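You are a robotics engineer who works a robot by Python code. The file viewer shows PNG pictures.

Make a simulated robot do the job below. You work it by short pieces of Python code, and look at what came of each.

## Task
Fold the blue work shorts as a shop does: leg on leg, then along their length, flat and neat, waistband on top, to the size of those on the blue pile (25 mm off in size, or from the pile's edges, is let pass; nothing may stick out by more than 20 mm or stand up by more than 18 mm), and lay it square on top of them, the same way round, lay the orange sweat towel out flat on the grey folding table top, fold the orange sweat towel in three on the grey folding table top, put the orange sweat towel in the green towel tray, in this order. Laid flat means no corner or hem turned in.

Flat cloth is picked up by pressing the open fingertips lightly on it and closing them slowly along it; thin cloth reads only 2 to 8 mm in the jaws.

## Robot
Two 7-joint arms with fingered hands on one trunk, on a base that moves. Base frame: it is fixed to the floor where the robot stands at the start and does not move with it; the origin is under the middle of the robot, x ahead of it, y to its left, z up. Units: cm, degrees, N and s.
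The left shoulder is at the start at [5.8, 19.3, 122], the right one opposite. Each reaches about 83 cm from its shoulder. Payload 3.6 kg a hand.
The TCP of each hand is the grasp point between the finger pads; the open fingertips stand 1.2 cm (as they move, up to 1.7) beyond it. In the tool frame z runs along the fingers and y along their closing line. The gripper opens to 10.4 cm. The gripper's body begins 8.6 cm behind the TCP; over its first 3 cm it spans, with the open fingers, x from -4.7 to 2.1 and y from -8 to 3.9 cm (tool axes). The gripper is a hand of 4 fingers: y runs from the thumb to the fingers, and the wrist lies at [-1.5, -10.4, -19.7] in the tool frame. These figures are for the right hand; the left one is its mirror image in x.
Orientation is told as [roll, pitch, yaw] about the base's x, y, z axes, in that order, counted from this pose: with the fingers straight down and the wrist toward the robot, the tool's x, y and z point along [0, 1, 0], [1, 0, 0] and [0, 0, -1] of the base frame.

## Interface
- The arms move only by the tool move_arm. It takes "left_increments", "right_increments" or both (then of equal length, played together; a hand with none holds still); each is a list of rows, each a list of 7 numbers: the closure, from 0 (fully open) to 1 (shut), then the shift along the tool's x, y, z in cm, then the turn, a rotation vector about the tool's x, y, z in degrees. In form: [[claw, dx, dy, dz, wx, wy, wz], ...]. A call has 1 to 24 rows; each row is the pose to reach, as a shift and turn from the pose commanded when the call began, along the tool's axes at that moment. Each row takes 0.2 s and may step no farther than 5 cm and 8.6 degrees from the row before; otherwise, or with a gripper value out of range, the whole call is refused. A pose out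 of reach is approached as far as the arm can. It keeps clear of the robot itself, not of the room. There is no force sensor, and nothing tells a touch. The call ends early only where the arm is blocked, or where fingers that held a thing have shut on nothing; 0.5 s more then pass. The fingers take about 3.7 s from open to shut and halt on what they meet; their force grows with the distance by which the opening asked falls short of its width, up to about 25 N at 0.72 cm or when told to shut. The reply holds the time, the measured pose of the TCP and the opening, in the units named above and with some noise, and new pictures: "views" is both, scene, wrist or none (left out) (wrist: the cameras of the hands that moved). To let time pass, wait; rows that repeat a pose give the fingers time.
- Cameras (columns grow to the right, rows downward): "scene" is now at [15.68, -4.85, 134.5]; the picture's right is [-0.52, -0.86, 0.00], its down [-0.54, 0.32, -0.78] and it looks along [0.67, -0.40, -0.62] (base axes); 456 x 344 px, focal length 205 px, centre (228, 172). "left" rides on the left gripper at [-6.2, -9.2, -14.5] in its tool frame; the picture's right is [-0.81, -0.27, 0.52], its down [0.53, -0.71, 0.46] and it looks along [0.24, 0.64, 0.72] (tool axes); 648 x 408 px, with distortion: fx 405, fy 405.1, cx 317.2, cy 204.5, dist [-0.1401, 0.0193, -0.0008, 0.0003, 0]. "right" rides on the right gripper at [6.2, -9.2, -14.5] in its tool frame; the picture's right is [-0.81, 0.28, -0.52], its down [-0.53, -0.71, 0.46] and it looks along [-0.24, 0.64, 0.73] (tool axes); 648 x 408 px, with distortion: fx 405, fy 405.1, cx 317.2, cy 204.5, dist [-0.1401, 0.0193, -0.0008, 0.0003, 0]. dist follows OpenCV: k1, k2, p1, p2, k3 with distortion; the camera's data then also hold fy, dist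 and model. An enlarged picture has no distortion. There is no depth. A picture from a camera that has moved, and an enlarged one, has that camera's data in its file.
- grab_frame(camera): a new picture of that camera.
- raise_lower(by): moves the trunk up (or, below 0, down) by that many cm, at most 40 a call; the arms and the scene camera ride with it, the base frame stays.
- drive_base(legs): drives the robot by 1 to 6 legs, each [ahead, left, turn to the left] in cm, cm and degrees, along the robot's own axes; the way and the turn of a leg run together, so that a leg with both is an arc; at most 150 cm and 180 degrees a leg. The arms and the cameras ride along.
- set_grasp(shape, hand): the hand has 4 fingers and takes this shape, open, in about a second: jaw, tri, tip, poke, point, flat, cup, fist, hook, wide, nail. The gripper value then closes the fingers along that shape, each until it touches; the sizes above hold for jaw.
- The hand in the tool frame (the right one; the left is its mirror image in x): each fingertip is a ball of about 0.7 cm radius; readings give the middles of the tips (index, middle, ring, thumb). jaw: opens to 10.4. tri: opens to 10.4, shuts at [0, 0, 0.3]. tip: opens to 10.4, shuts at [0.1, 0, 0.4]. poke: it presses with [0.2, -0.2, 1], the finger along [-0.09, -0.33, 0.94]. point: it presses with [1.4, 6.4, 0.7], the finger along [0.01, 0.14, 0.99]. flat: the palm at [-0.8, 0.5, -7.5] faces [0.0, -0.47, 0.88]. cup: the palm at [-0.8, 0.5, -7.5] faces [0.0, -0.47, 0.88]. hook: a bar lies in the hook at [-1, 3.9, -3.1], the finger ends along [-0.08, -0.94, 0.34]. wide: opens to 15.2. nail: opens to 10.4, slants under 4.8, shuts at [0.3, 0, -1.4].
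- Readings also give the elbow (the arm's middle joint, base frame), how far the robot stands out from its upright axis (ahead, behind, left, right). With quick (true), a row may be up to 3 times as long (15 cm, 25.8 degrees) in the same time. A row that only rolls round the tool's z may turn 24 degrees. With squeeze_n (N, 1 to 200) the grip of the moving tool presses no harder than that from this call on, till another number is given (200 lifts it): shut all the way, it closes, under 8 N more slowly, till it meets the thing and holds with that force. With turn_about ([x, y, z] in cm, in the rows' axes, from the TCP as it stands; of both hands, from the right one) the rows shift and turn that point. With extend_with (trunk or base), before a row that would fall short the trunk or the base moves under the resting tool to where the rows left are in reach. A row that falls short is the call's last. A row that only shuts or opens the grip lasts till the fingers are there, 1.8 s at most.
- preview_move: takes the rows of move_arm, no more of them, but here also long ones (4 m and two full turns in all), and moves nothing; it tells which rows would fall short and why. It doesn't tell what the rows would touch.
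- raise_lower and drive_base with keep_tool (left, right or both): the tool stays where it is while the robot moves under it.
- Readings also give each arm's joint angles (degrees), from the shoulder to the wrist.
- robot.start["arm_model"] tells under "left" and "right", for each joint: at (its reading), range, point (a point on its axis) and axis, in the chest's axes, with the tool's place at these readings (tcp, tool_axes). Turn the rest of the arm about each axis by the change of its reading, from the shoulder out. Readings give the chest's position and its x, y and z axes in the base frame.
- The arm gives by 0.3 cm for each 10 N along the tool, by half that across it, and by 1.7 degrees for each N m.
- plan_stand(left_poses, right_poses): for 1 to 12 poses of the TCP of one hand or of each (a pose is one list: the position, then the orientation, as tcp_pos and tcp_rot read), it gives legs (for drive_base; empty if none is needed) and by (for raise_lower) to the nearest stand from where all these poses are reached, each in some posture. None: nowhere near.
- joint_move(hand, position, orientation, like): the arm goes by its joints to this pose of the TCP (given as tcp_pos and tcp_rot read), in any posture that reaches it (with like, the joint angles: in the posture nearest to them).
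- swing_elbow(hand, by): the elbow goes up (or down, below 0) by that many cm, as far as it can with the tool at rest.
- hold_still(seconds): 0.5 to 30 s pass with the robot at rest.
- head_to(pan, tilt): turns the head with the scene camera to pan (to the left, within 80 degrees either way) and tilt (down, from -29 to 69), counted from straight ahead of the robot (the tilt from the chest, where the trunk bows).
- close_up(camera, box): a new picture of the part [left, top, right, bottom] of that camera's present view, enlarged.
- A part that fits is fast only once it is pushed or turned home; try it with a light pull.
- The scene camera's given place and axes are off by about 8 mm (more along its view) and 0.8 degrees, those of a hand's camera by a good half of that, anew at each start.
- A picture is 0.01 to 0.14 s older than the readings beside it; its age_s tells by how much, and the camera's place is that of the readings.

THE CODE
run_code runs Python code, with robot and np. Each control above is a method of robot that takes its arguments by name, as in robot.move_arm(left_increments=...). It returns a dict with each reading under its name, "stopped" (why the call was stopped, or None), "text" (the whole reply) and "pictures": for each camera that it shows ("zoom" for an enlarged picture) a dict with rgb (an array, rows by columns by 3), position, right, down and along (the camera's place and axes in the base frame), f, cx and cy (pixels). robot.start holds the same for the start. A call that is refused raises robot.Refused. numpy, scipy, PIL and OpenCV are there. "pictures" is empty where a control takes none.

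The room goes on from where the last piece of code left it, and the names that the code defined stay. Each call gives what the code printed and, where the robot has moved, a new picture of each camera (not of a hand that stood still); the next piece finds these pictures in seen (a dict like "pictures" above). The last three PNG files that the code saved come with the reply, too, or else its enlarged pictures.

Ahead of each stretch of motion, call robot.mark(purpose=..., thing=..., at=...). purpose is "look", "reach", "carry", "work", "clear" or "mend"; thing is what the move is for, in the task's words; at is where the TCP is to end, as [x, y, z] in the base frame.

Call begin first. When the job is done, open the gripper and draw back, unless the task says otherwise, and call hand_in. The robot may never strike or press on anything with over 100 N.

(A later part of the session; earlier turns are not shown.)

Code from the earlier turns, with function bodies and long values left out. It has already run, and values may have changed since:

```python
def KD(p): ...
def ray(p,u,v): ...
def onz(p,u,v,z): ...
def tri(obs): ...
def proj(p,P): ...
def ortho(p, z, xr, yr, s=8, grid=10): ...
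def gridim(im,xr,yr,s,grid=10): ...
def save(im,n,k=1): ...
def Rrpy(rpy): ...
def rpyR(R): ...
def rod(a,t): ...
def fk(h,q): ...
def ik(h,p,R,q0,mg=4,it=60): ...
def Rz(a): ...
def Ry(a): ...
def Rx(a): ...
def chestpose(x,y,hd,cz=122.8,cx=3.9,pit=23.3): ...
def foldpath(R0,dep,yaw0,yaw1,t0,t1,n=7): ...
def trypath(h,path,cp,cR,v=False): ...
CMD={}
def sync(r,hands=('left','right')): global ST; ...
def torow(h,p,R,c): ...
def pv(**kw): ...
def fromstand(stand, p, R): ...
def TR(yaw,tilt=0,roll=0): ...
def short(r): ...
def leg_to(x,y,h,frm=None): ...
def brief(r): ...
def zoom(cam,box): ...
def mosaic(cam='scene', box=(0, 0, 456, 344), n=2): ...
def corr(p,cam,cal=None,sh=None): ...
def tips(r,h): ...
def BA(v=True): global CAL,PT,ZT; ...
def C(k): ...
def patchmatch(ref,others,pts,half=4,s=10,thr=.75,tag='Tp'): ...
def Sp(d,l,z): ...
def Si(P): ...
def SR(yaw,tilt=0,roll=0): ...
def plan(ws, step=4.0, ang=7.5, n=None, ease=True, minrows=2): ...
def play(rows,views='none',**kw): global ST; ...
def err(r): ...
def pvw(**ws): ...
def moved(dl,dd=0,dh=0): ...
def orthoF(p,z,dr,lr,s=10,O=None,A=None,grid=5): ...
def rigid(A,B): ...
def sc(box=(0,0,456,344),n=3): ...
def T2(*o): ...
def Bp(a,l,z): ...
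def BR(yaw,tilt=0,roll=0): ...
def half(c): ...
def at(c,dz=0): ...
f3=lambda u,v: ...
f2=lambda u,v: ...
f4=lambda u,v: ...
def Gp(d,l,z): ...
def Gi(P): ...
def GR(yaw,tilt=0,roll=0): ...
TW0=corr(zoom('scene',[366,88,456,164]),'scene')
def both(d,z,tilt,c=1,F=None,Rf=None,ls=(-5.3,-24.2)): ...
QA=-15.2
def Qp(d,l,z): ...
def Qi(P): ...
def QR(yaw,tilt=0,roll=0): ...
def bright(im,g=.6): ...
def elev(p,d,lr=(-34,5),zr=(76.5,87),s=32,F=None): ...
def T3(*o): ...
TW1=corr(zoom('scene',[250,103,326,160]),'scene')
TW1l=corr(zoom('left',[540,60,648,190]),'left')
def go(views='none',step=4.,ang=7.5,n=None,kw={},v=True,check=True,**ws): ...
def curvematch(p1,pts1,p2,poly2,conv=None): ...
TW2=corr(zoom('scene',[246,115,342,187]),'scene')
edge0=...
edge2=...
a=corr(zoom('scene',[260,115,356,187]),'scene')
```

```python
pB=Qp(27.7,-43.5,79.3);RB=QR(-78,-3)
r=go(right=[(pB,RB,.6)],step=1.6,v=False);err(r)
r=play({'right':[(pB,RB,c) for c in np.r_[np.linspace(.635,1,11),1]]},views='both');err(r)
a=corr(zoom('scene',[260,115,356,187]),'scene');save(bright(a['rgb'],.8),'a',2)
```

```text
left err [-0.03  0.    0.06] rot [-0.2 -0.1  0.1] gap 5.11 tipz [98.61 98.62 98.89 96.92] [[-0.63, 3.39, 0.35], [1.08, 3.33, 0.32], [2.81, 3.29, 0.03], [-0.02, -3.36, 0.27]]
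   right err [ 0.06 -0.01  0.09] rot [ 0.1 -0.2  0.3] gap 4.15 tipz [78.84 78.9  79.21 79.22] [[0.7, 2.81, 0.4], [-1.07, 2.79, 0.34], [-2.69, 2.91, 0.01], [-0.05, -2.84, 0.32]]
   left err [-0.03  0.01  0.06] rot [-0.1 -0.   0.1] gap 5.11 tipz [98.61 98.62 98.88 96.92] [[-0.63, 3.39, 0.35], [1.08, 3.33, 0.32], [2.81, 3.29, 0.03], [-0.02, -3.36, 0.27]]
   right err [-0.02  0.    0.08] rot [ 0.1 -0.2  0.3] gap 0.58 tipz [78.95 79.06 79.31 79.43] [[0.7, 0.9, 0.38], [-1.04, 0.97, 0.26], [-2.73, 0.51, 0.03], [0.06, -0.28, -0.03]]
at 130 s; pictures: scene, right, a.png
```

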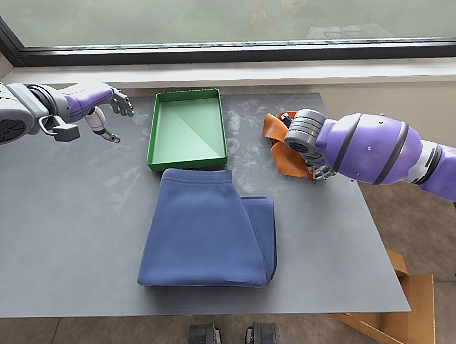

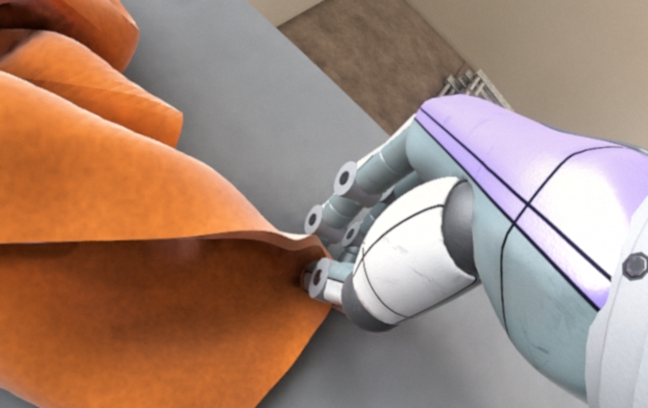

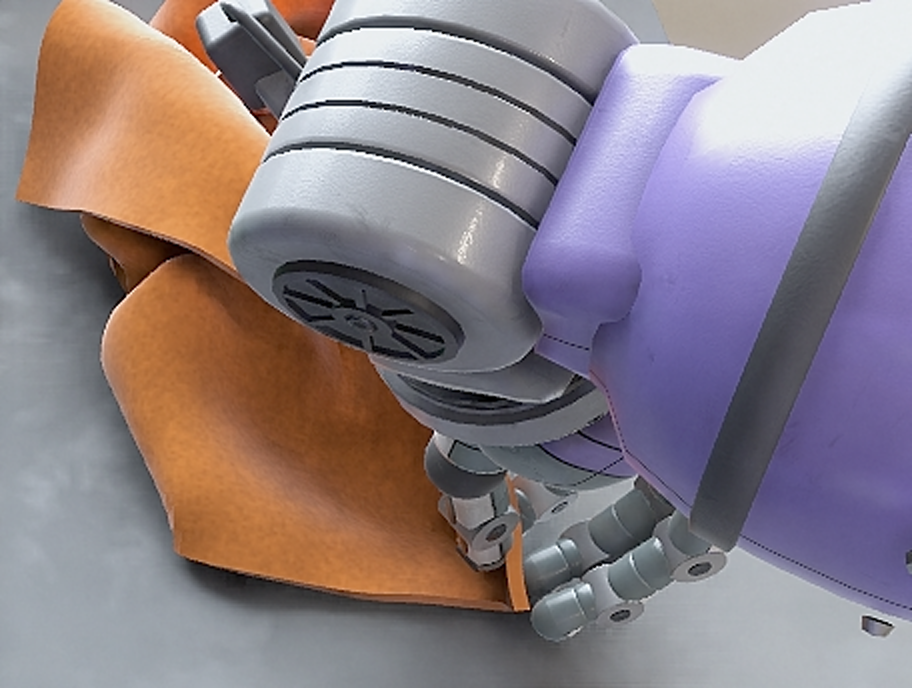

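```python
robot.mark(purpose='work',thing='orange sweat towel',at=Qp(33,-42,115).round(1).tolist())
r=go(right=[(Qp(28,-43.5,85),QR(-72,-2),1),(Qp(32,-43,100),QR(-35,8),1),(Qp(34,-42,114),QR(-5,20),1)],step=2.6,views='both')
a=corr(zoom('scene',[220,20,456,198]),'scene');save(bright(a['rgb'],.8),'a',2)
```

```text
t 133.7 stop None base [23.74, -42.67, -15.1] chest [28.03, -43.72, 120.56] 25.6
  left [79.16, -32.76, 98.05] [-0.1, -15.1, -30.0] gap 5.11 q [59.9, 71.2, -37.8, 126.2, 45.6, -54.1, 40.1] elb [50.7, 0.1, 111.3]
  right [71.35, -79.1, 114.07] [0.0, -20.1, -19.9] gap 0.05 q [114.7, 62.3, -70.0, 122.3, 48.9, -79.9, 62.9] elb [34.1, -92.7, 120.4]
  ! right joints allow a turn about the tool's z of: [120.0, -210.0]
   left err [-0.03  0.    0.05] rot [-0.1 -0.   0.1] gap 5.11 tipz [98.6  98.61 98.87 96.91] [[-0.63, 3.39, 0.35], [1.08, 3.33, 0.32], [2.81, 3.29, 0.03], [-0.02, -3.36, 0.27]]
   right err [-0.07 -0.01  0.07] rot [-0.  -0.1  0.3] gap 0.05 tipz [113.93 114.12 114.12 113.92] [[0.64, 0.83, 0.45], [-1.13, 0.74, 0.22], [-2.69, 0.16, 0.01], [0.21, -0.14, 0.11]]
at 134 s; pictures: scene, right, a.png
```

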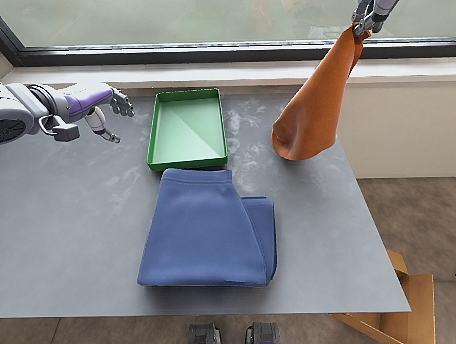

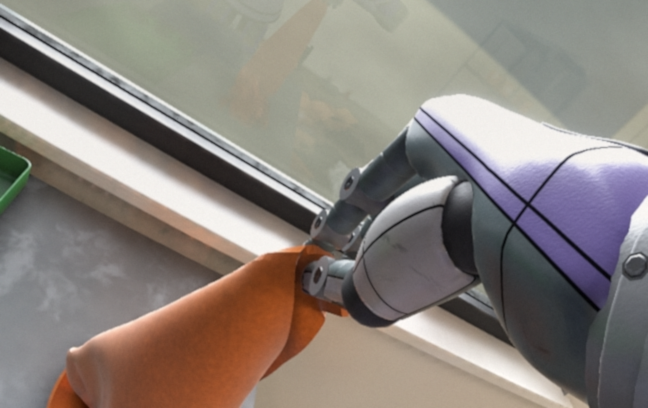

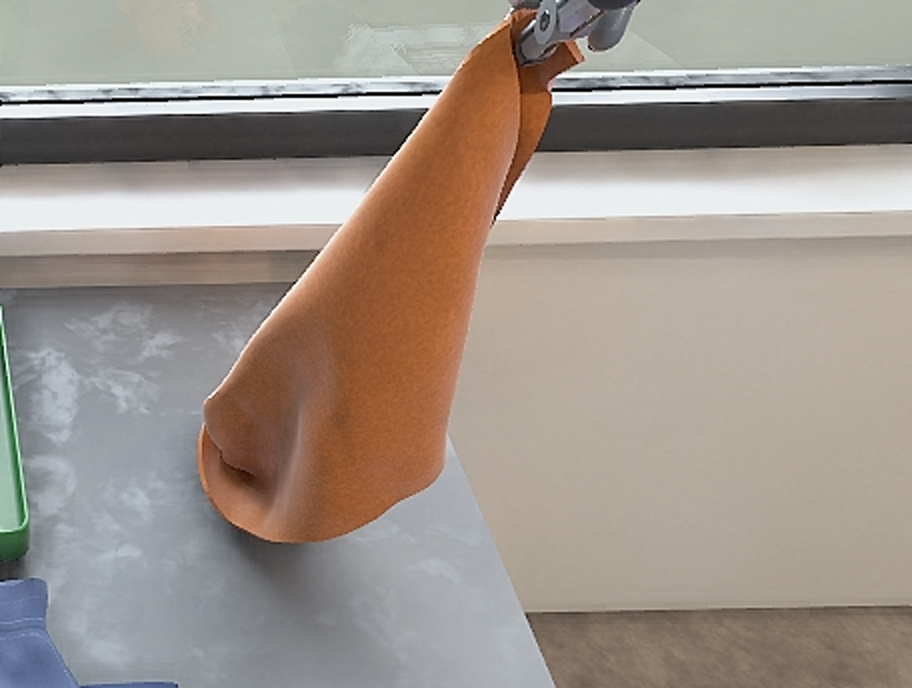

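```python
b=corr(zoom('right',[220,200,400,360]),'right');save(bright(b['rgb'],.7),'a',1)
c=corr(zoom('right',[180,0,420,170]),'right');im=c['rgb'].astype(float);im=np.clip((im-im.mean((0,1)))*5+128,0,255).astype(np.uint8);save(im,'b',1)
d=corr(zoom('scene',[256,95,352,167]),'scene');save(bright(d['rgb'],.7),'c',2)
```

```text
at 135 s; pictures: a.png, b.png, c.png
```

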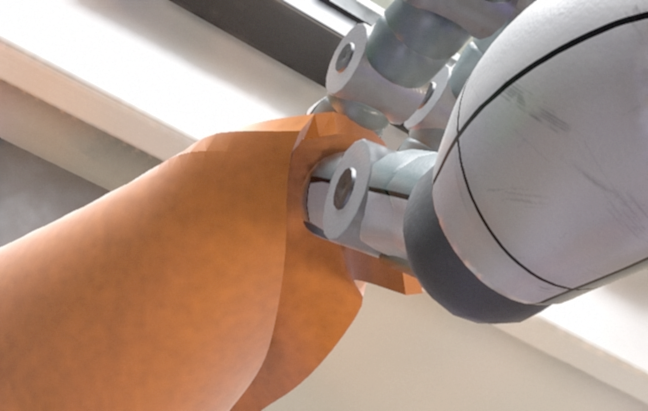

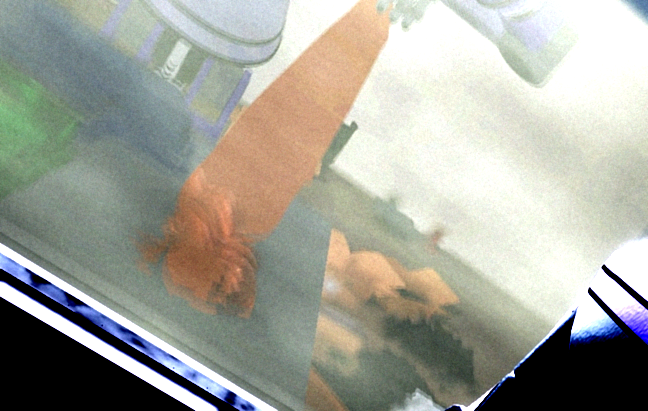

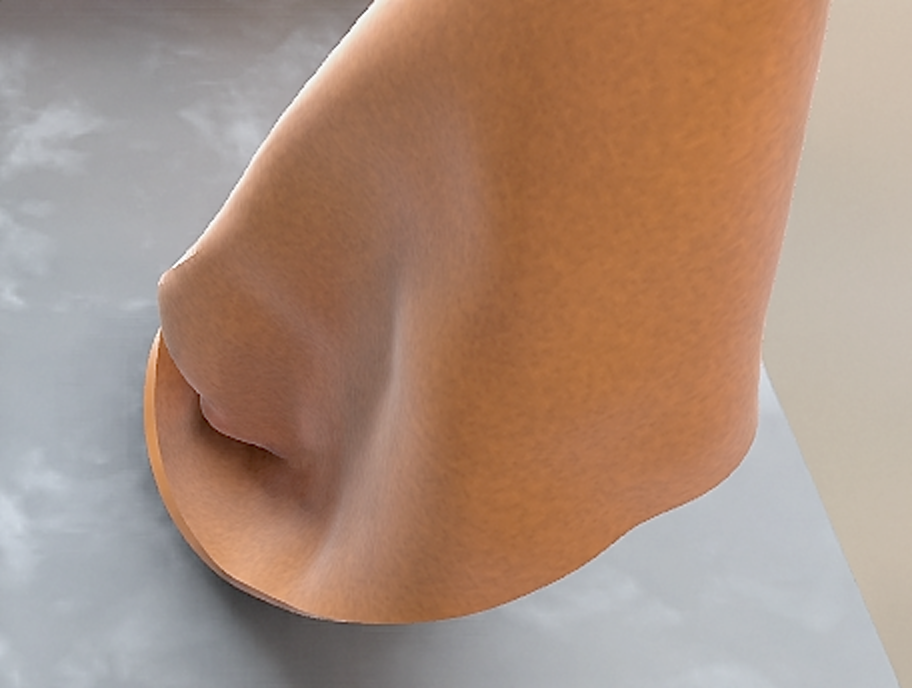

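```python
robot.mark(purpose='work',thing='orange sweat towel',at=Qp(34,-40,143).round(1).tolist())
r=robot.raise_lower(by=9);sync(r);brief(r)
r=go(right=[(Qp(34,-40,142),QR(-10,42),1)],step=2.6)
r=robot.head_to(pan=-22,tilt=28);ST=r
M=sc((114,0,342,344),2) if 0 else corr(zoom('scene',[60,30,400,286]),'scene');save(bright(M['rgb'],.7),'a',2)
```

```text
t 136.4 stop None base [23.74, -42.67, -15.1] chest [23.56, -42.5, 130.11] 11.2
  left [79.2, -32.8, 106.77] [-0.3, -14.9, -30.1] gap 5.11 q [44.0, 58.7, -31.2, 115.6, 46.0, -58.4, 28.2] elb [48.4, -2.5, 116.4]
  right [71.52, -79.11, 122.77] [0.2, -20.1, -20.5] gap 0.04 q [76.4, 48.2, -41.8, 112.5, 37.4, -87.0, 47.5] elb [34.9, -88.3, 122.4]
t 138.7 stop None base [23.74, -42.67, -15.1] chest [23.48, -42.47, 130.15] 11.1
  left [79.16, -32.77, 106.99] [-0.2, -15.1, -30.1] gap 5.11 q [44.0, 58.8, -31.2, 115.7, 46.0, -58.5, 28.2] elb [48.4, -2.5, 116.5]
  right [71.81, -77.02, 142.24] [-0.3, -41.8, -24.7] gap 0.03 q [95.9, 39.8, -41.4, 111.6, 26.5, -94.8, 46.6] elb [39.9, -86.1, 129.7]
  ! right joints allow a turn about the tool's z of: [120.0, -200.0]
   left err [-0.04  0.03  0.22] rot [-0.  -0.2  0. ] gap 5.11 tipz [107.54 107.54 107.81 105.85] [[-0.63, 3.39, 0.35], [1.08, 3.33, 0.32], [2.81, 3.29, 0.03], [-0.02, -3.36, 0.27]]
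   right err [-0.13  0.14  0.24] rot [-0.1  0.3  0.3] gap 0.03 tipz [142.5  142.57 142.35 142.01] [[0.68, 1.05, 0.58], [-1.13, 0.74, 0.22], [-2.69, 0.16, 0.01], [0.22, -0.25, 0.09]]
at 140 s; pictures: scene, right, left, a.png
```

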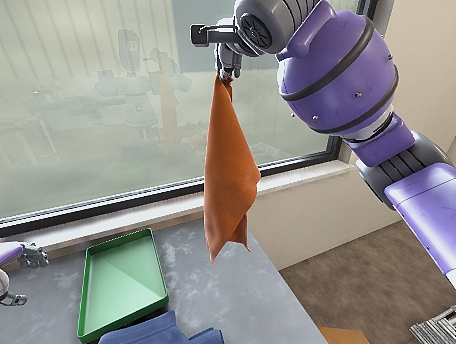

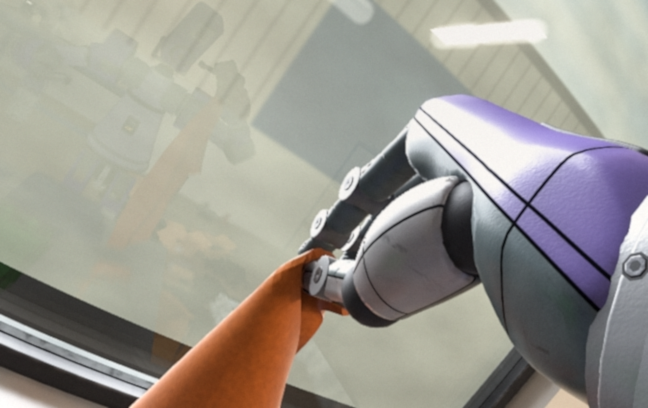

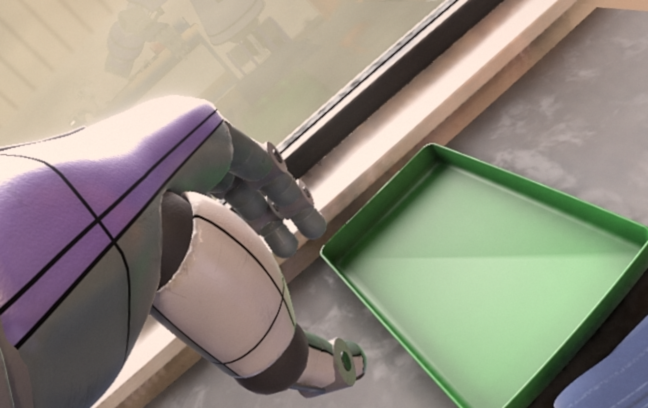

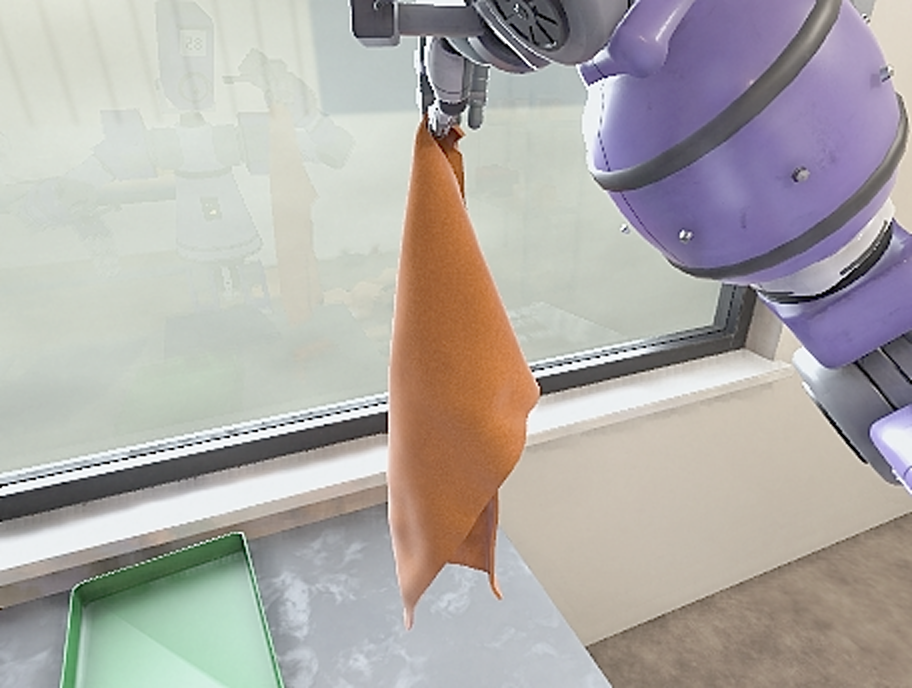

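```python
H1=corr(zoom('scene',[190,150,290,225]),'scene');save(bright(H1['rgb'],.7),'a',2)
H1b=corr(zoom('scene',[180,195,280,270]),'scene');save(bright(H1b['rgb'],.7),'b',2)
c=corr(zoom('right',[90,70,290,280]),'right');im=c['rgb'].astype(float);im=np.clip((im-np.median(im,(0,1)))*6+128,0,255).astype(np.uint8);save(im,'c',2)
H1w=M
```

```text
at 144 s; pictures: a.png, b.png, c.png
```

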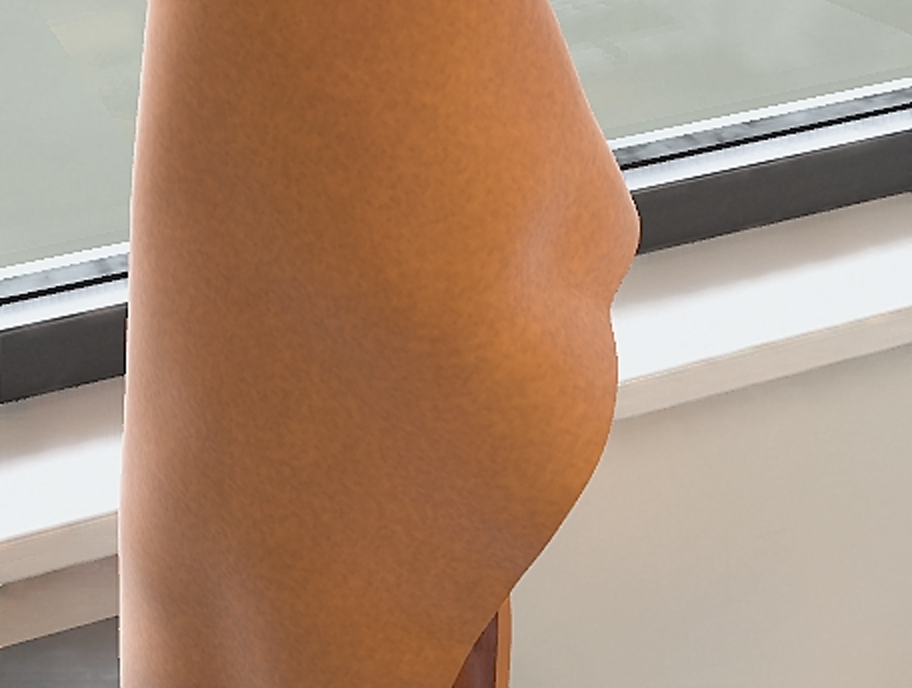

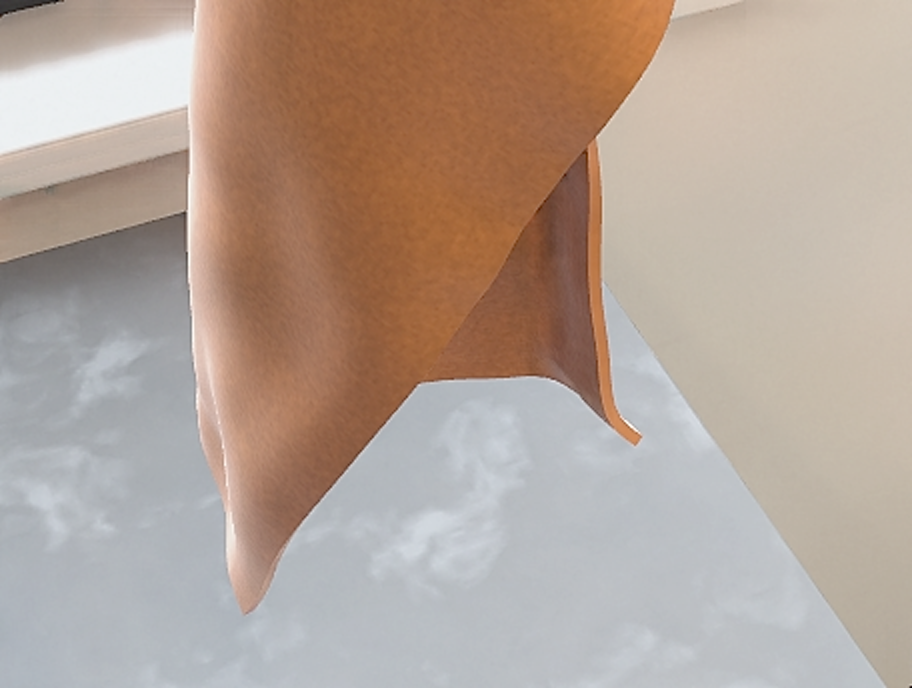

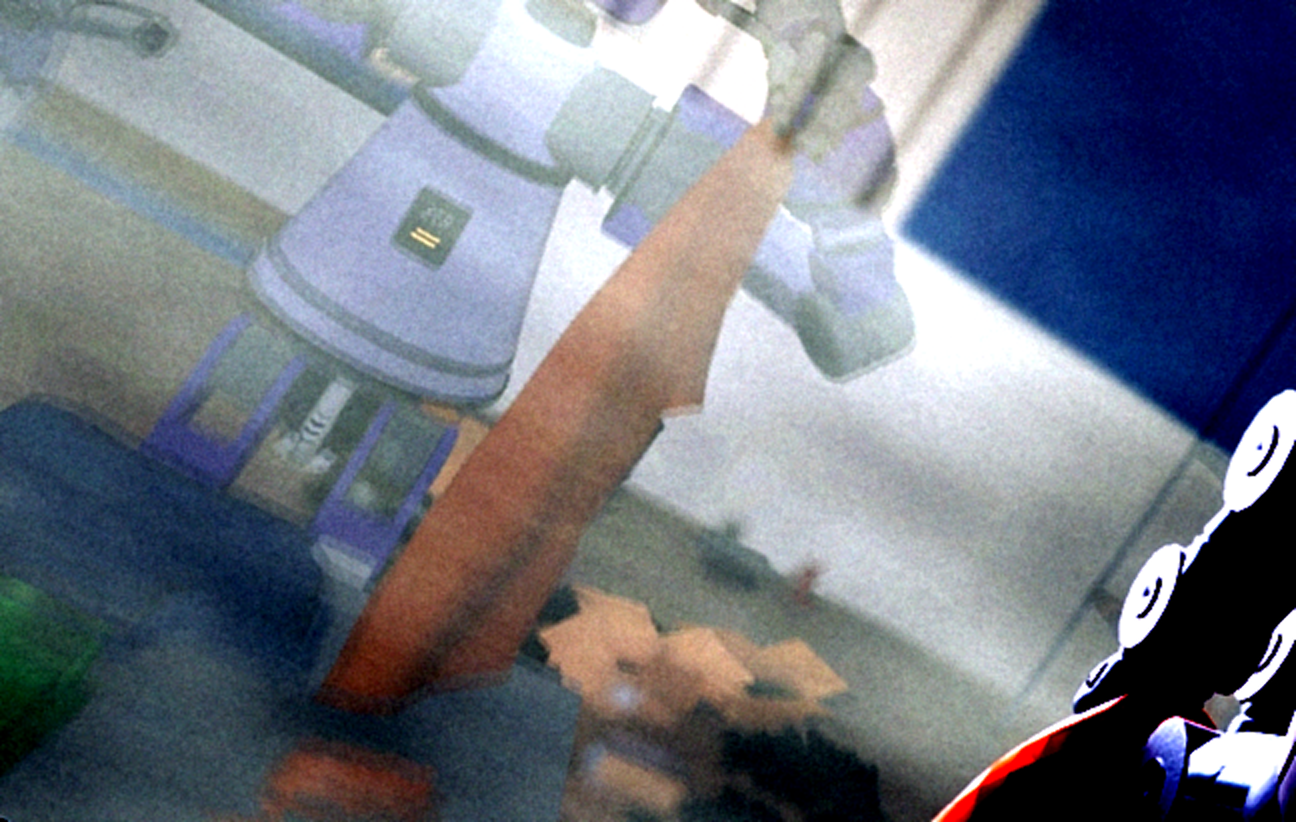

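```python
def ondist(p,u,v,P):
    o,d=ray(p,u,v);t=np.dot((P-o)[:2],d[:2])/np.dot(d[:2],d[:2]);return o+t*d
pT=CMD['right'][0]
print('D',Qi(ondist(H1b,124,306,pT)),'C',Qi(ondist(H1b,319,221,pT)),'A',Qi(ondist(H1,319,115,pT)))
for yaw,tilt in((90,40),(110,40),(125,40),(110,25),(140,40)):
    wr=[(Bp(54,-14,144),BR(yaw/2,tilt),1),(Bp(50,-6,143),BR(yaw,tilt),1)]
    rows=plan(dict(right=wr))['right'];idx=np.unique(np.linspace(0,len(rows)-1,24).round().astype(int))
    print(yaw,tilt,pvw(right=[rows[i][:2] for i in idx]))
```

```text
D [ 35.60415323 -32.58750972  86.21683188] C [ 30.73377802 -45.78874035  93.99740348] A [ 29.51893364 -47.24874516 118.98347671]
90 40 OK
110 40 right hand would fall short: row 17, 18 (row 17: joint 6 at its end (1 is at the shoulder); short by 0.4 cm and 2.0 degrees; no clear posture reaches the last pose from here; it does with the base 10.0 cm ahead and 0.0 to the left; it does with the tool turned by [23.0, -14.0, -14.0] degrees about the base axes; with extend_with
125 40 right hand would fall short: row 17, 18, 19, 20, 21 (row 17: the arm is stretched; short by 0.7 cm and 5.0 degrees; no clear posture reaches the last pose from here; it does with the base 10.0 cm ahead and 0.0 to the left; with extend_with the robot looks for a place from which the rows are in reach)
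110 25 right hand would fall short: row 17, 18, 19 (row 17: joint 6 at its end (1 is at the shoulder); short by 0.6 cm and 4.0 degrees; no clear posture reaches the last pose from here; it does with the base 10.0 cm ahead and 0.0 to the left; it does with the tool turned by [23.0, -17.0, -9.0] degrees about the base axes; with extend_w
140 40 right hand would fall short: row 17, 18, 19, 20, 21, 22, 23 (row 17: the arm is stretched; short by 1.1 cm and 9.0 degrees; no clear posture reaches the last pose from here; it does with the base 20.0 cm ahead and 0.0 to the left; with extend_with the robot looks for a place from which the rows are in reach)
at 146 s; pictures: scene
```

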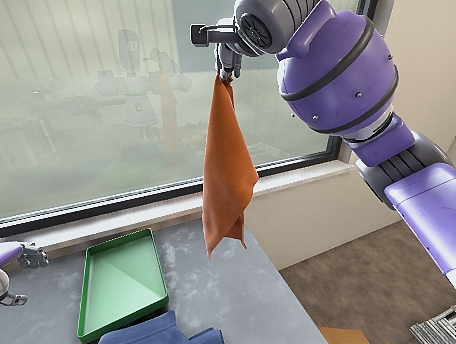

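```python
st=Qp(-21,33,0);B=(st[0],st[1],QA)
robot.mark(purpose='carry',thing='orange sweat towel',at=Qp(35,12,142).round(1).tolist())
r=robot.drive_base(legs=[leg_to(*B)]);sync(r);brief(r)
for ah,l,yaw,tilt in((42,-6,110,45),(40,-6,125,45),(38,-10,125,50),(42,-12,125,60),(36,-6,135,50)):
    wr=[(Bp(50,-14,141),BR(yaw/2,tilt),1),(Bp(ah,l,139.5),BR(yaw,tilt),1)]
    rows=plan(dict(right=wr))['right'];idx=np.unique(np.linspace(0,len(rows)-1,24).round().astype(int))
    print(ah,l,yaw,tilt,pvw(right=[rows[i][:2] for i in idx]))
```

```text
t 151.8 stop None base [38.21, 7.53, -15.2] chest [37.82, 8.08, 130.15] 11.1
  left [93.51, 17.79, 107.03] [-0.2, -15.1, -30.1] gap 5.11 q [44.1, 58.8, -31.2, 115.7, 46.0, -58.5, 28.2] elb [62.8, 48.2, 116.5]
  right [86.18, -26.52, 142.28] [-0.3, -41.8, -24.7] gap 0.03 q [96.0, 39.8, -41.3, 111.5, 26.6, -94.7, 46.5] elb [54.2, -35.4, 129.7]
42 -6 110 45 OK
40 -6 125 45 OK
38 -10 125 50 OK
42 -12 125 60 OK
36 -6 135 50 OK
at 153 s; pictures: scene, right, left
```

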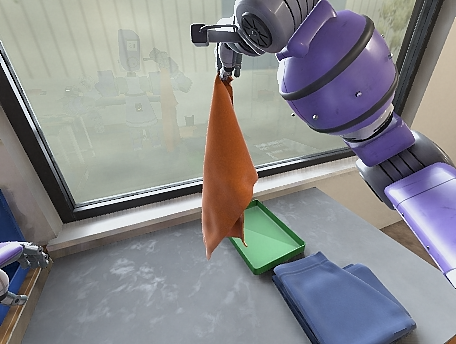

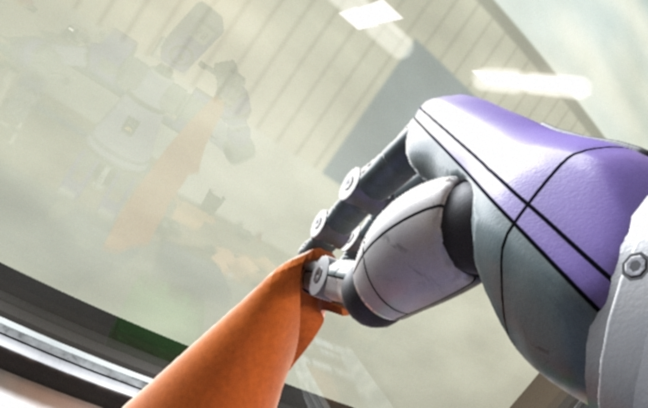

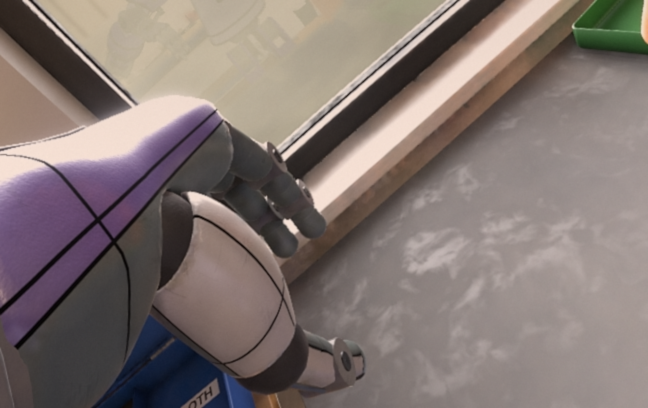

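```python
wr=[(Bp(50,-14,140),BR(55,45),1),(Bp(41,-8,137),BR(120,50),1),(Bp(40,-8,133.5),BR(128,50),1)]
wl=[(Bp(50,24,108),BR(-50,30),.45),(Bp(46,21,110),BR(-85,50),.4),(Bp(46,20,110),BR(-90,50),.4)]
robot.mark(purpose='reach',thing='orange sweat towel',at=Bp(44,0,110).round(1).tolist())
r=go(left=wl,right=wr,step=2.6,ang=6.5)
r=robot.head_to(pan=-5,tilt=42);ST=r
M=corr(zoom('scene',[60,20,400,276]),'scene');save(bright(M['rgb'],.7),'a',2)
```

```text
t 158.1 stop None base [38.21, 7.56, -15.2] chest [37.86, 8.15, 130.1] 11.2
  left [87.84, 14.8, 110.0] [0.0, -50.2, -105.2] gap 6.25 q [50.0, 41.5, -21.4, 67.2, 133.0, -90.7, -82.1] elb [66.6, 40.9, 112.7]
  right [74.74, -10.6, 133.52] [-0.1, -50.2, 112.9] gap 0.03 q [81.8, 18.1, -20.6, 63.4, 137.6, -112.4, -49.8] elb [60.5, -27.1, 122.3]
  ! left joints allow a turn about the tool's z of: [80.0, -250.0]
  ! right joints allow a turn about the tool's z of: [210.0, -10.0]
   left err [-0.    0.03  0.  ] rot [-0.2  0.1  0. ] gap 6.25 tipz [112.62 112.7  113.05 106.86] [[-0.6, 3.79, 0.46], [1.03, 3.81, 0.35], [2.86, 3.95, -0.02], [0.01, -3.78, 0.37]]
   right err [0.03 0.08 0.02] rot [0.2 0.  0. ] gap 0.03 tipz [133.95 133.85 133.64 133.37] [[0.68, 1.05, 0.58], [-1.04, 0.64, 0.26], [-2.69, 0.16, 0.01], [0.42, -0.18, 0.02]]
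at 160 s; pictures: scene, right, left, a.png
```

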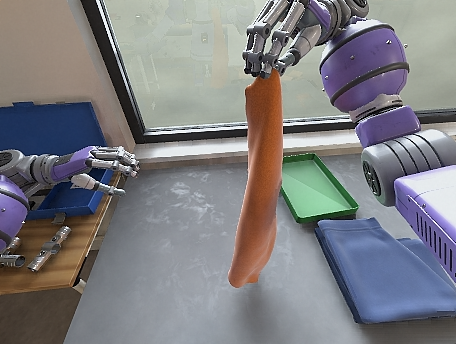

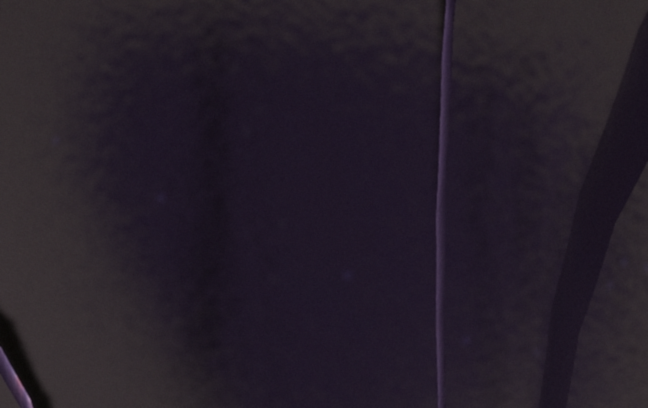

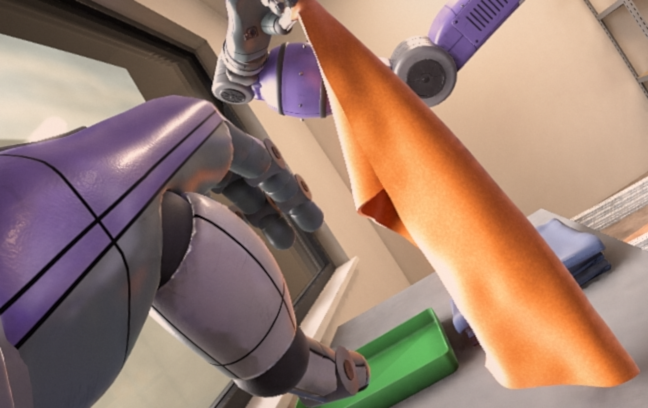

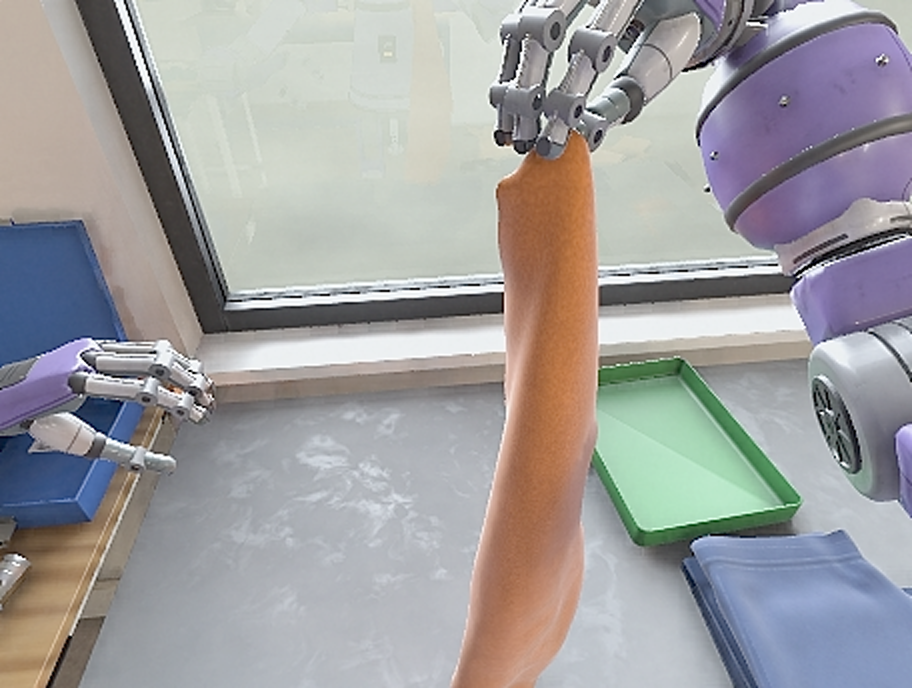

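```python
A1=corr(zoom('left',[300,140,470,270]),'left');save(bright(A1['rgb'],.7),'a',2)
A1w=corr(robot.grab_frame(camera='left')['pictures']['left'],'left');save(bright(A1w['rgb'],.7),'b',2)
S1=corr(zoom('scene',[200,130,320,300]),'scene');save(bright(S1['rgb'],.7),'c',2)
def Bi(P):
    X,Y,H=ST['robot x, y, heading'];return Rz(-H)@(np.array(P)-[X,Y,0])
print(Bi(A1['position']),Bi(S1['position']))
```

```text
[ 39.79168386  36.32819333 112.39669252] [ 1.09391831e+01 -3.77316592e-02  1.42345372e+02]
at 163 s; pictures: a.png, b.png, c.png
```

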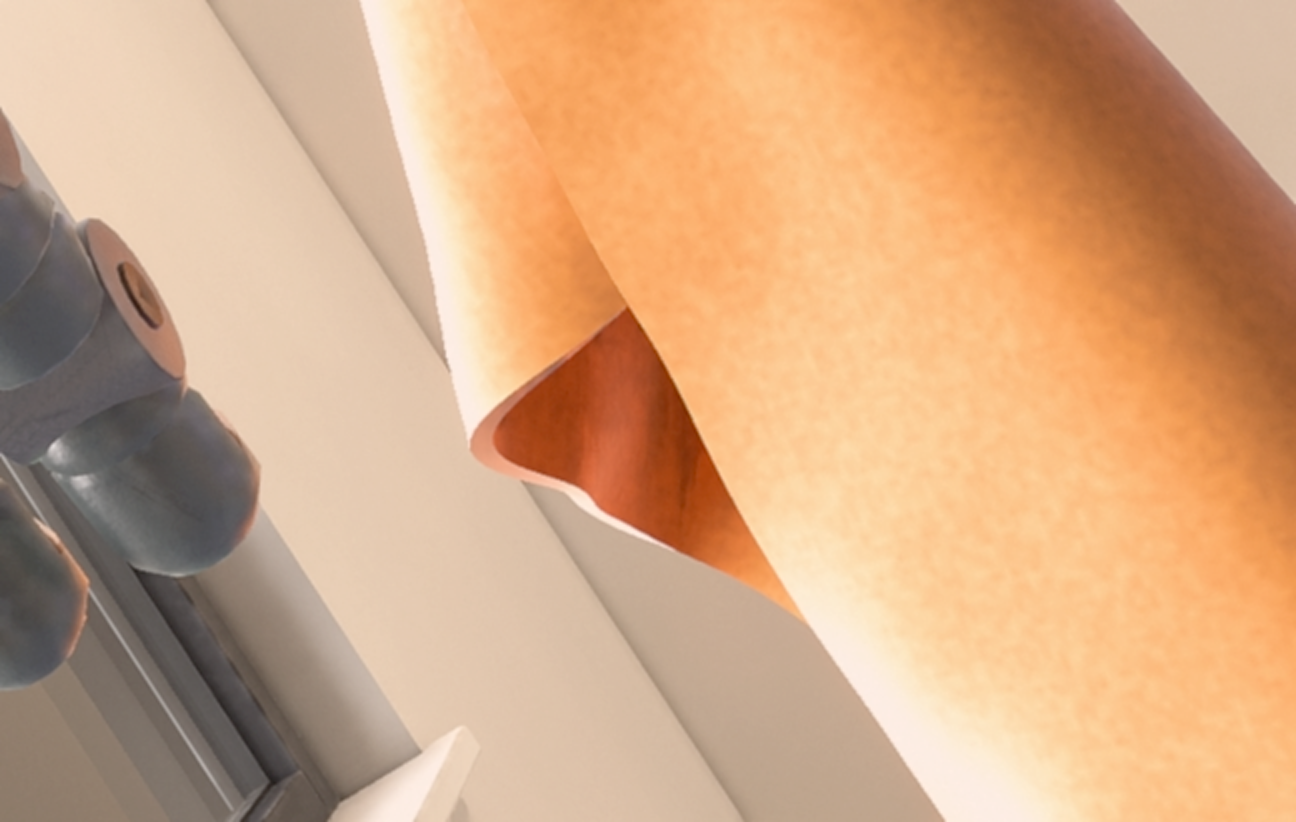

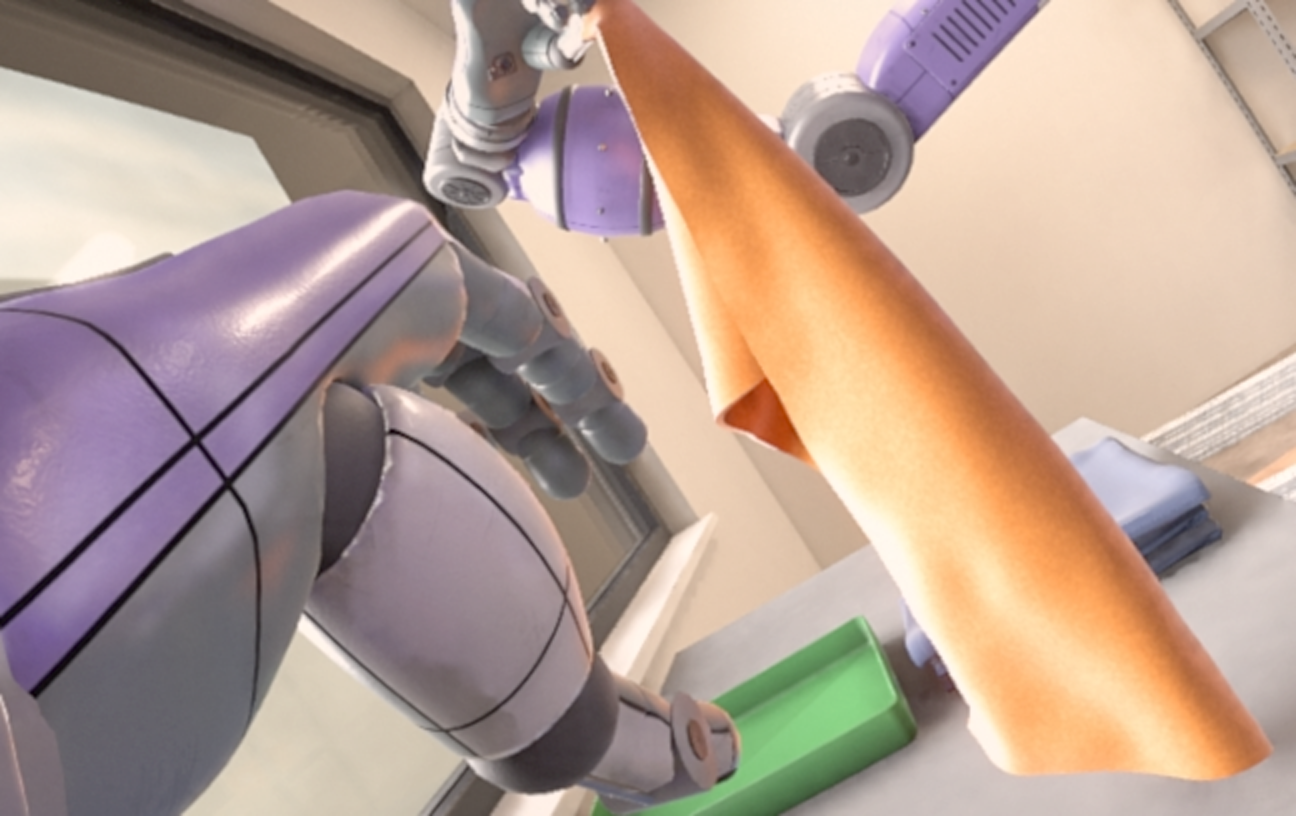

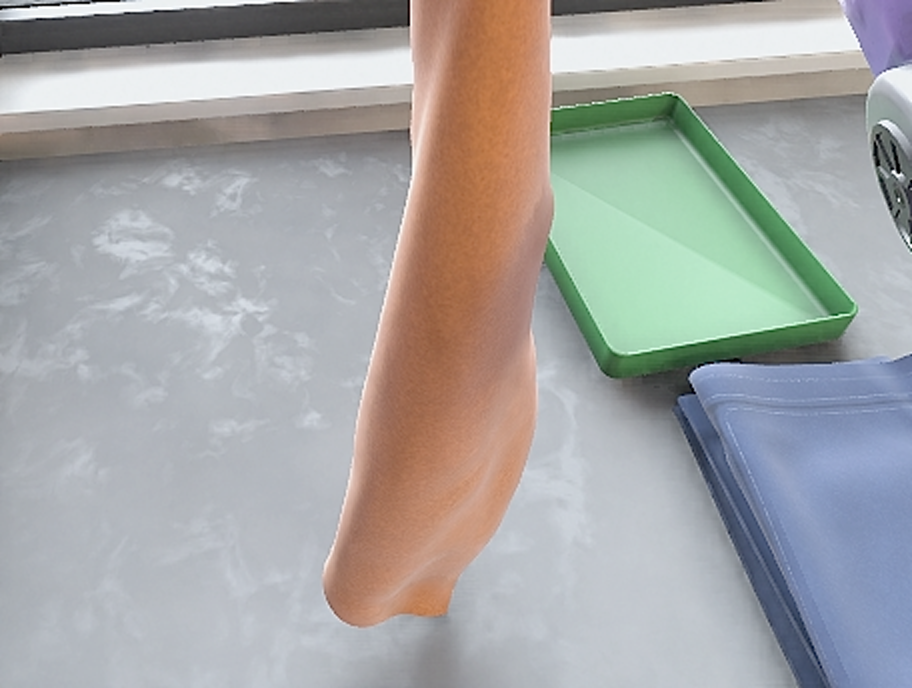

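```python
wr=[(Bp(44,-9,138),BR(105,50),1),(Bp(58,-10,139),BR(60,50),1),(Bp(72,-10,138),BR(25,50),1)]
wl=[(Bp(48,24,108),BR(-70,40),.45),(Bp(52,29,106),BR(-45,28),.5),(Bp(54,31,105),BR(-25,20),.5)]
robot.mark(purpose='work',thing='orange sweat towel',at=Qp(2,52,80).round(1).tolist())
r=go(left=wl,right=wr,step=2.4,ang=6,views='both')
M=corr(zoom('scene',[130,20,380,250]),'scene');save(bright(M['rgb'],.7),'a',2)
```

```text
t 167.8 stop None base [38.21, 7.55, -15.2] chest [37.87, 8.14, 130.11] 11.2
  left [98.45, 23.37, 105.04] [0.0, -19.9, -40.1] gap 5.21 q [45.9, 65.2, -35.9, 97.6, 75.0, -37.2, -5.8] elb [62.01, 50.1, 119.0]
  right [105.08, -20.87, 138.07] [0.0, -49.9, 9.8] gap 0.03 q [90.3, 23.2, -37.6, 67.9, 51.9, -41.0, 3.5] elb [60.1, -28.9, 126.4]
  ! left joints allow a turn about the tool's z of: [150.0, -170.0]
  ! right joints allow a turn about the tool's z of: [110.0, -50.0]
   left err [-0.01  0.06  0.04] rot [0.1 0.1 0.1] gap 5.21 tipz [105.79 105.83 106.23 103.63] [[-0.55, 3.33, 0.41], [1.15, 3.38, 0.38], [2.84, 3.44, -0.02], [0.02, -3.4, 0.27]]
   right err [0.   0.11 0.07] rot [-0.   0.1  0. ] gap 0.03 tipz [138.5  138.39 138.19 137.91] [[0.68, 1.05, 0.58], [-1.04, 0.64, 0.26], [-2.69, 0.16, 0.01], [0.23, -0.15, 0.07]]
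at 168 s; pictures: scene, right, left, a.png
```

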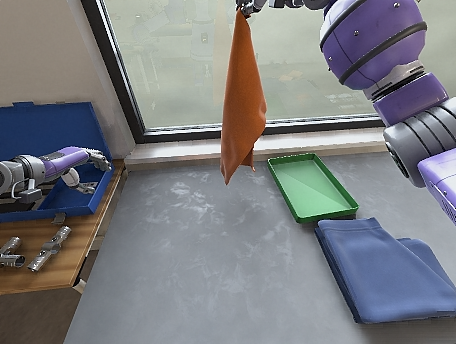

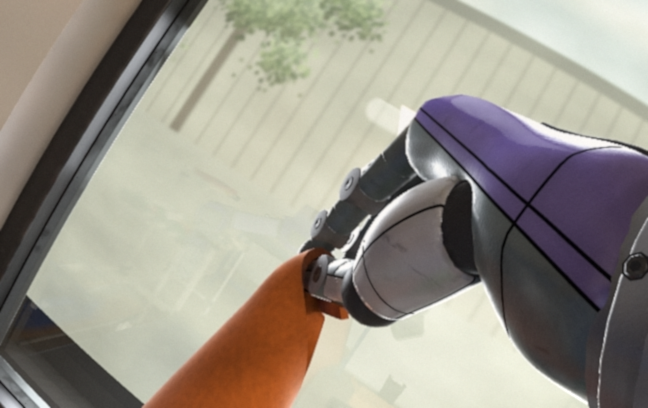

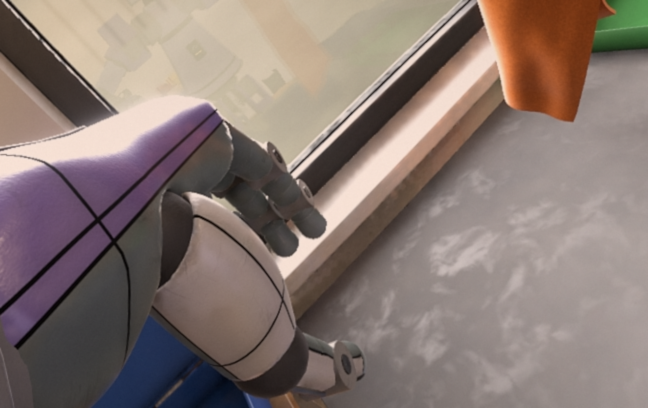

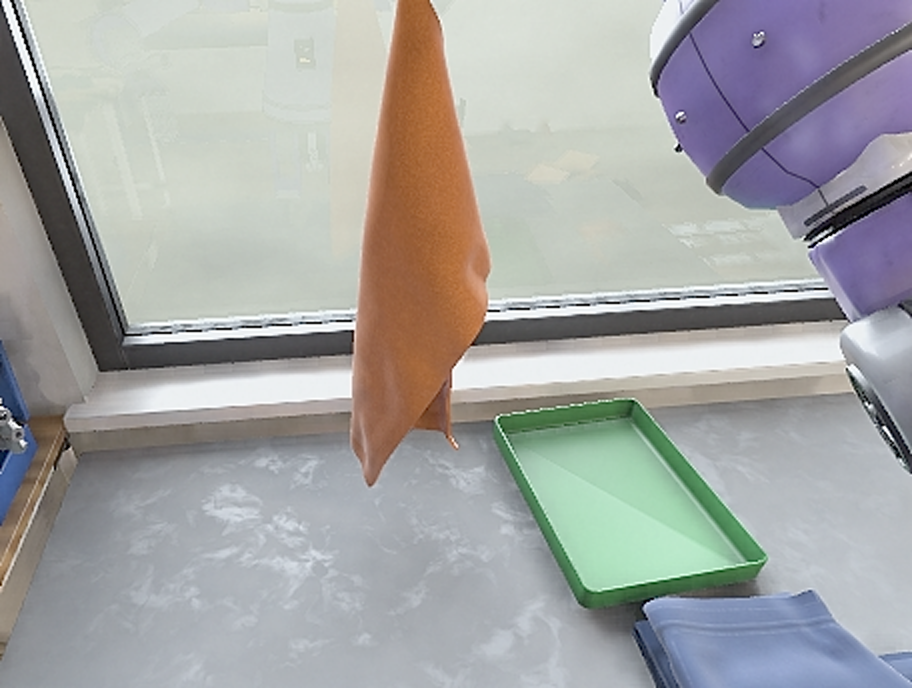

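```python
Lc=corr(seen['left'],'left')
print('D',T3((M,371/2,486/2),(Lc,573,121)),'C',T3((M,456/2,448/2),(Lc,614,13)),Qi(CMD['right'][0]))
dv=np.array([np.cos(np.radians(151)),np.sin(np.radians(151))]);p0=np.array([51,23.])
def lay(s,z): q=p0+s*dv;return Qp(q[0],q[1],z)
wr=[(lay(1,134.5),QR(25,50),1),(lay(8,128),QR(25,46),1),(lay(20,116),QR(25,40),1),(lay(28,108),QR(25,32),1)]
print(pvw(right=wr))
r=go(right=wr,step=2.0,views='both')
M=corr(zoom('scene',[100,110,330,284]),'scene');save(bright(M['rgb'],.7),'a',2)
```

```text
D (array([48.9, 28.7, 83. ]), [0.49, 0.49]) C (array([46.7, 17.9, 90.8]), [0.36, 0.36]) [ 51.24579806  22.9016269  138.        ]
OK
t 175.7 stop None base [38.22, 7.56, -15.2] chest [37.82, 8.17, 130.16] 11.1
  left [98.46, 23.38, 105.01] [0.0, -20.0, -40.2] gap 5.21 q [45.8, 65.0, -35.9, 97.3, 75.1, -37.1, -6.1] elb [62.01, 50.1, 119.0]
  right [84.82, -1.24, 107.95] [-0.1, -32.0, 9.6] gap 0.03 q [42.8, 22.0, -48.1, 123.7, 2.1, -67.1, 38.5] elb [48.8, -24.8, 105.5]
  ! right joints allow a turn about the tool's z of: [90.0, -300.0]
   left err [0.   0.07 0.01] rot [0. 0. 0.] gap 5.21 tipz [105.76 105.81 106.21 103.59] [[-0.55, 3.33, 0.41], [1.15, 3.38, 0.38], [2.84, 3.44, -0.02], [0.02, -3.4, 0.27]]
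   right err [ 0.03  0.06 -0.05] rot [-0.1 -0.  -0.3] gap 0.03 tipz [108.05 108.07 108.03 107.81] [[0.68, 0.95, 0.48], [-1.04, 0.64, 0.26], [-2.69, 0.16, 0.01], [0.23, -0.15, 0.07]]
at 176 s; pictures: scene, right, a.png
```

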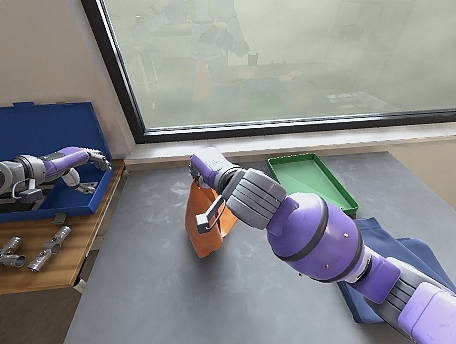

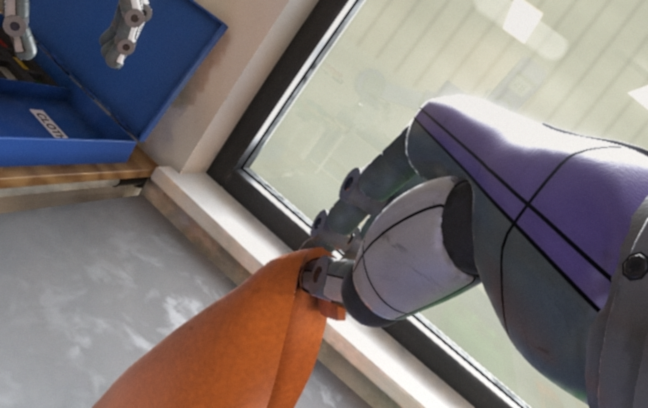

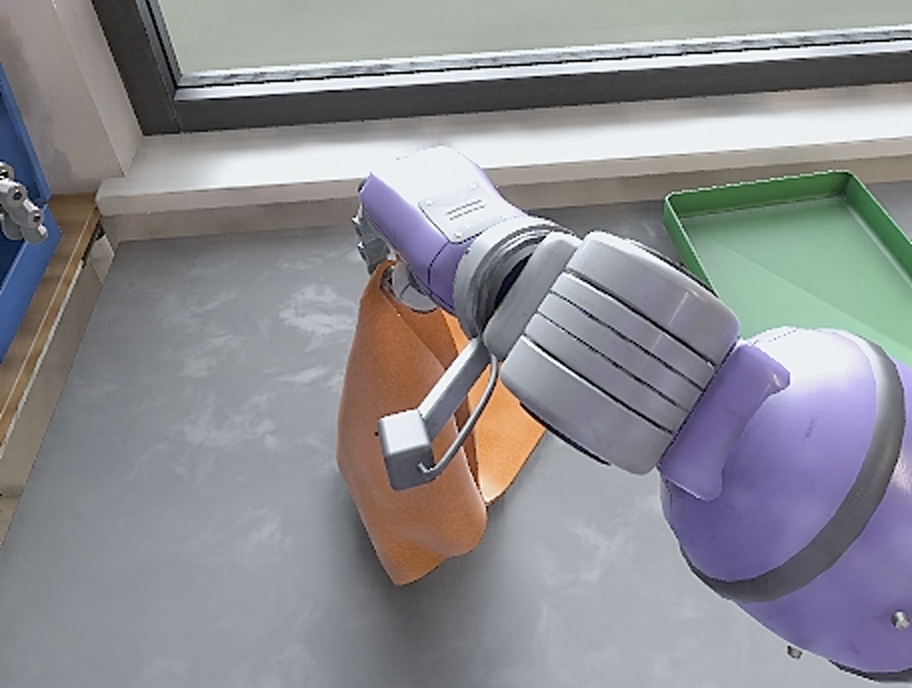

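```python
Lc=corr(robot.grab_frame(camera='left')['pictures']['left'],'left');save(Lc['rgb'],'a',1)
for ye,te in((110,0),(130,0),(130,-15),(145,-10)):
    wr=[(lay(38,98),QR(65,20),1),(lay(47,89),QR(ye-20,8),1),(lay(54,81),QR(ye,te),1)]
    rows=plan(dict(right=wr),step=2.5)['right'];idx=np.unique(np.linspace(0,len(rows)-1,24).round().astype(int))
    print(ye,te,pvw(right=[rows[i][:2] for i in idx]))
print(Bi(lay(54,81)))
```

```text
110 0 OK
130 0 OK
130 -15 OK
145 -10 OK
[24.52735965 16.26844243 81.        ]
at 176 s; pictures: scene, a.png
```

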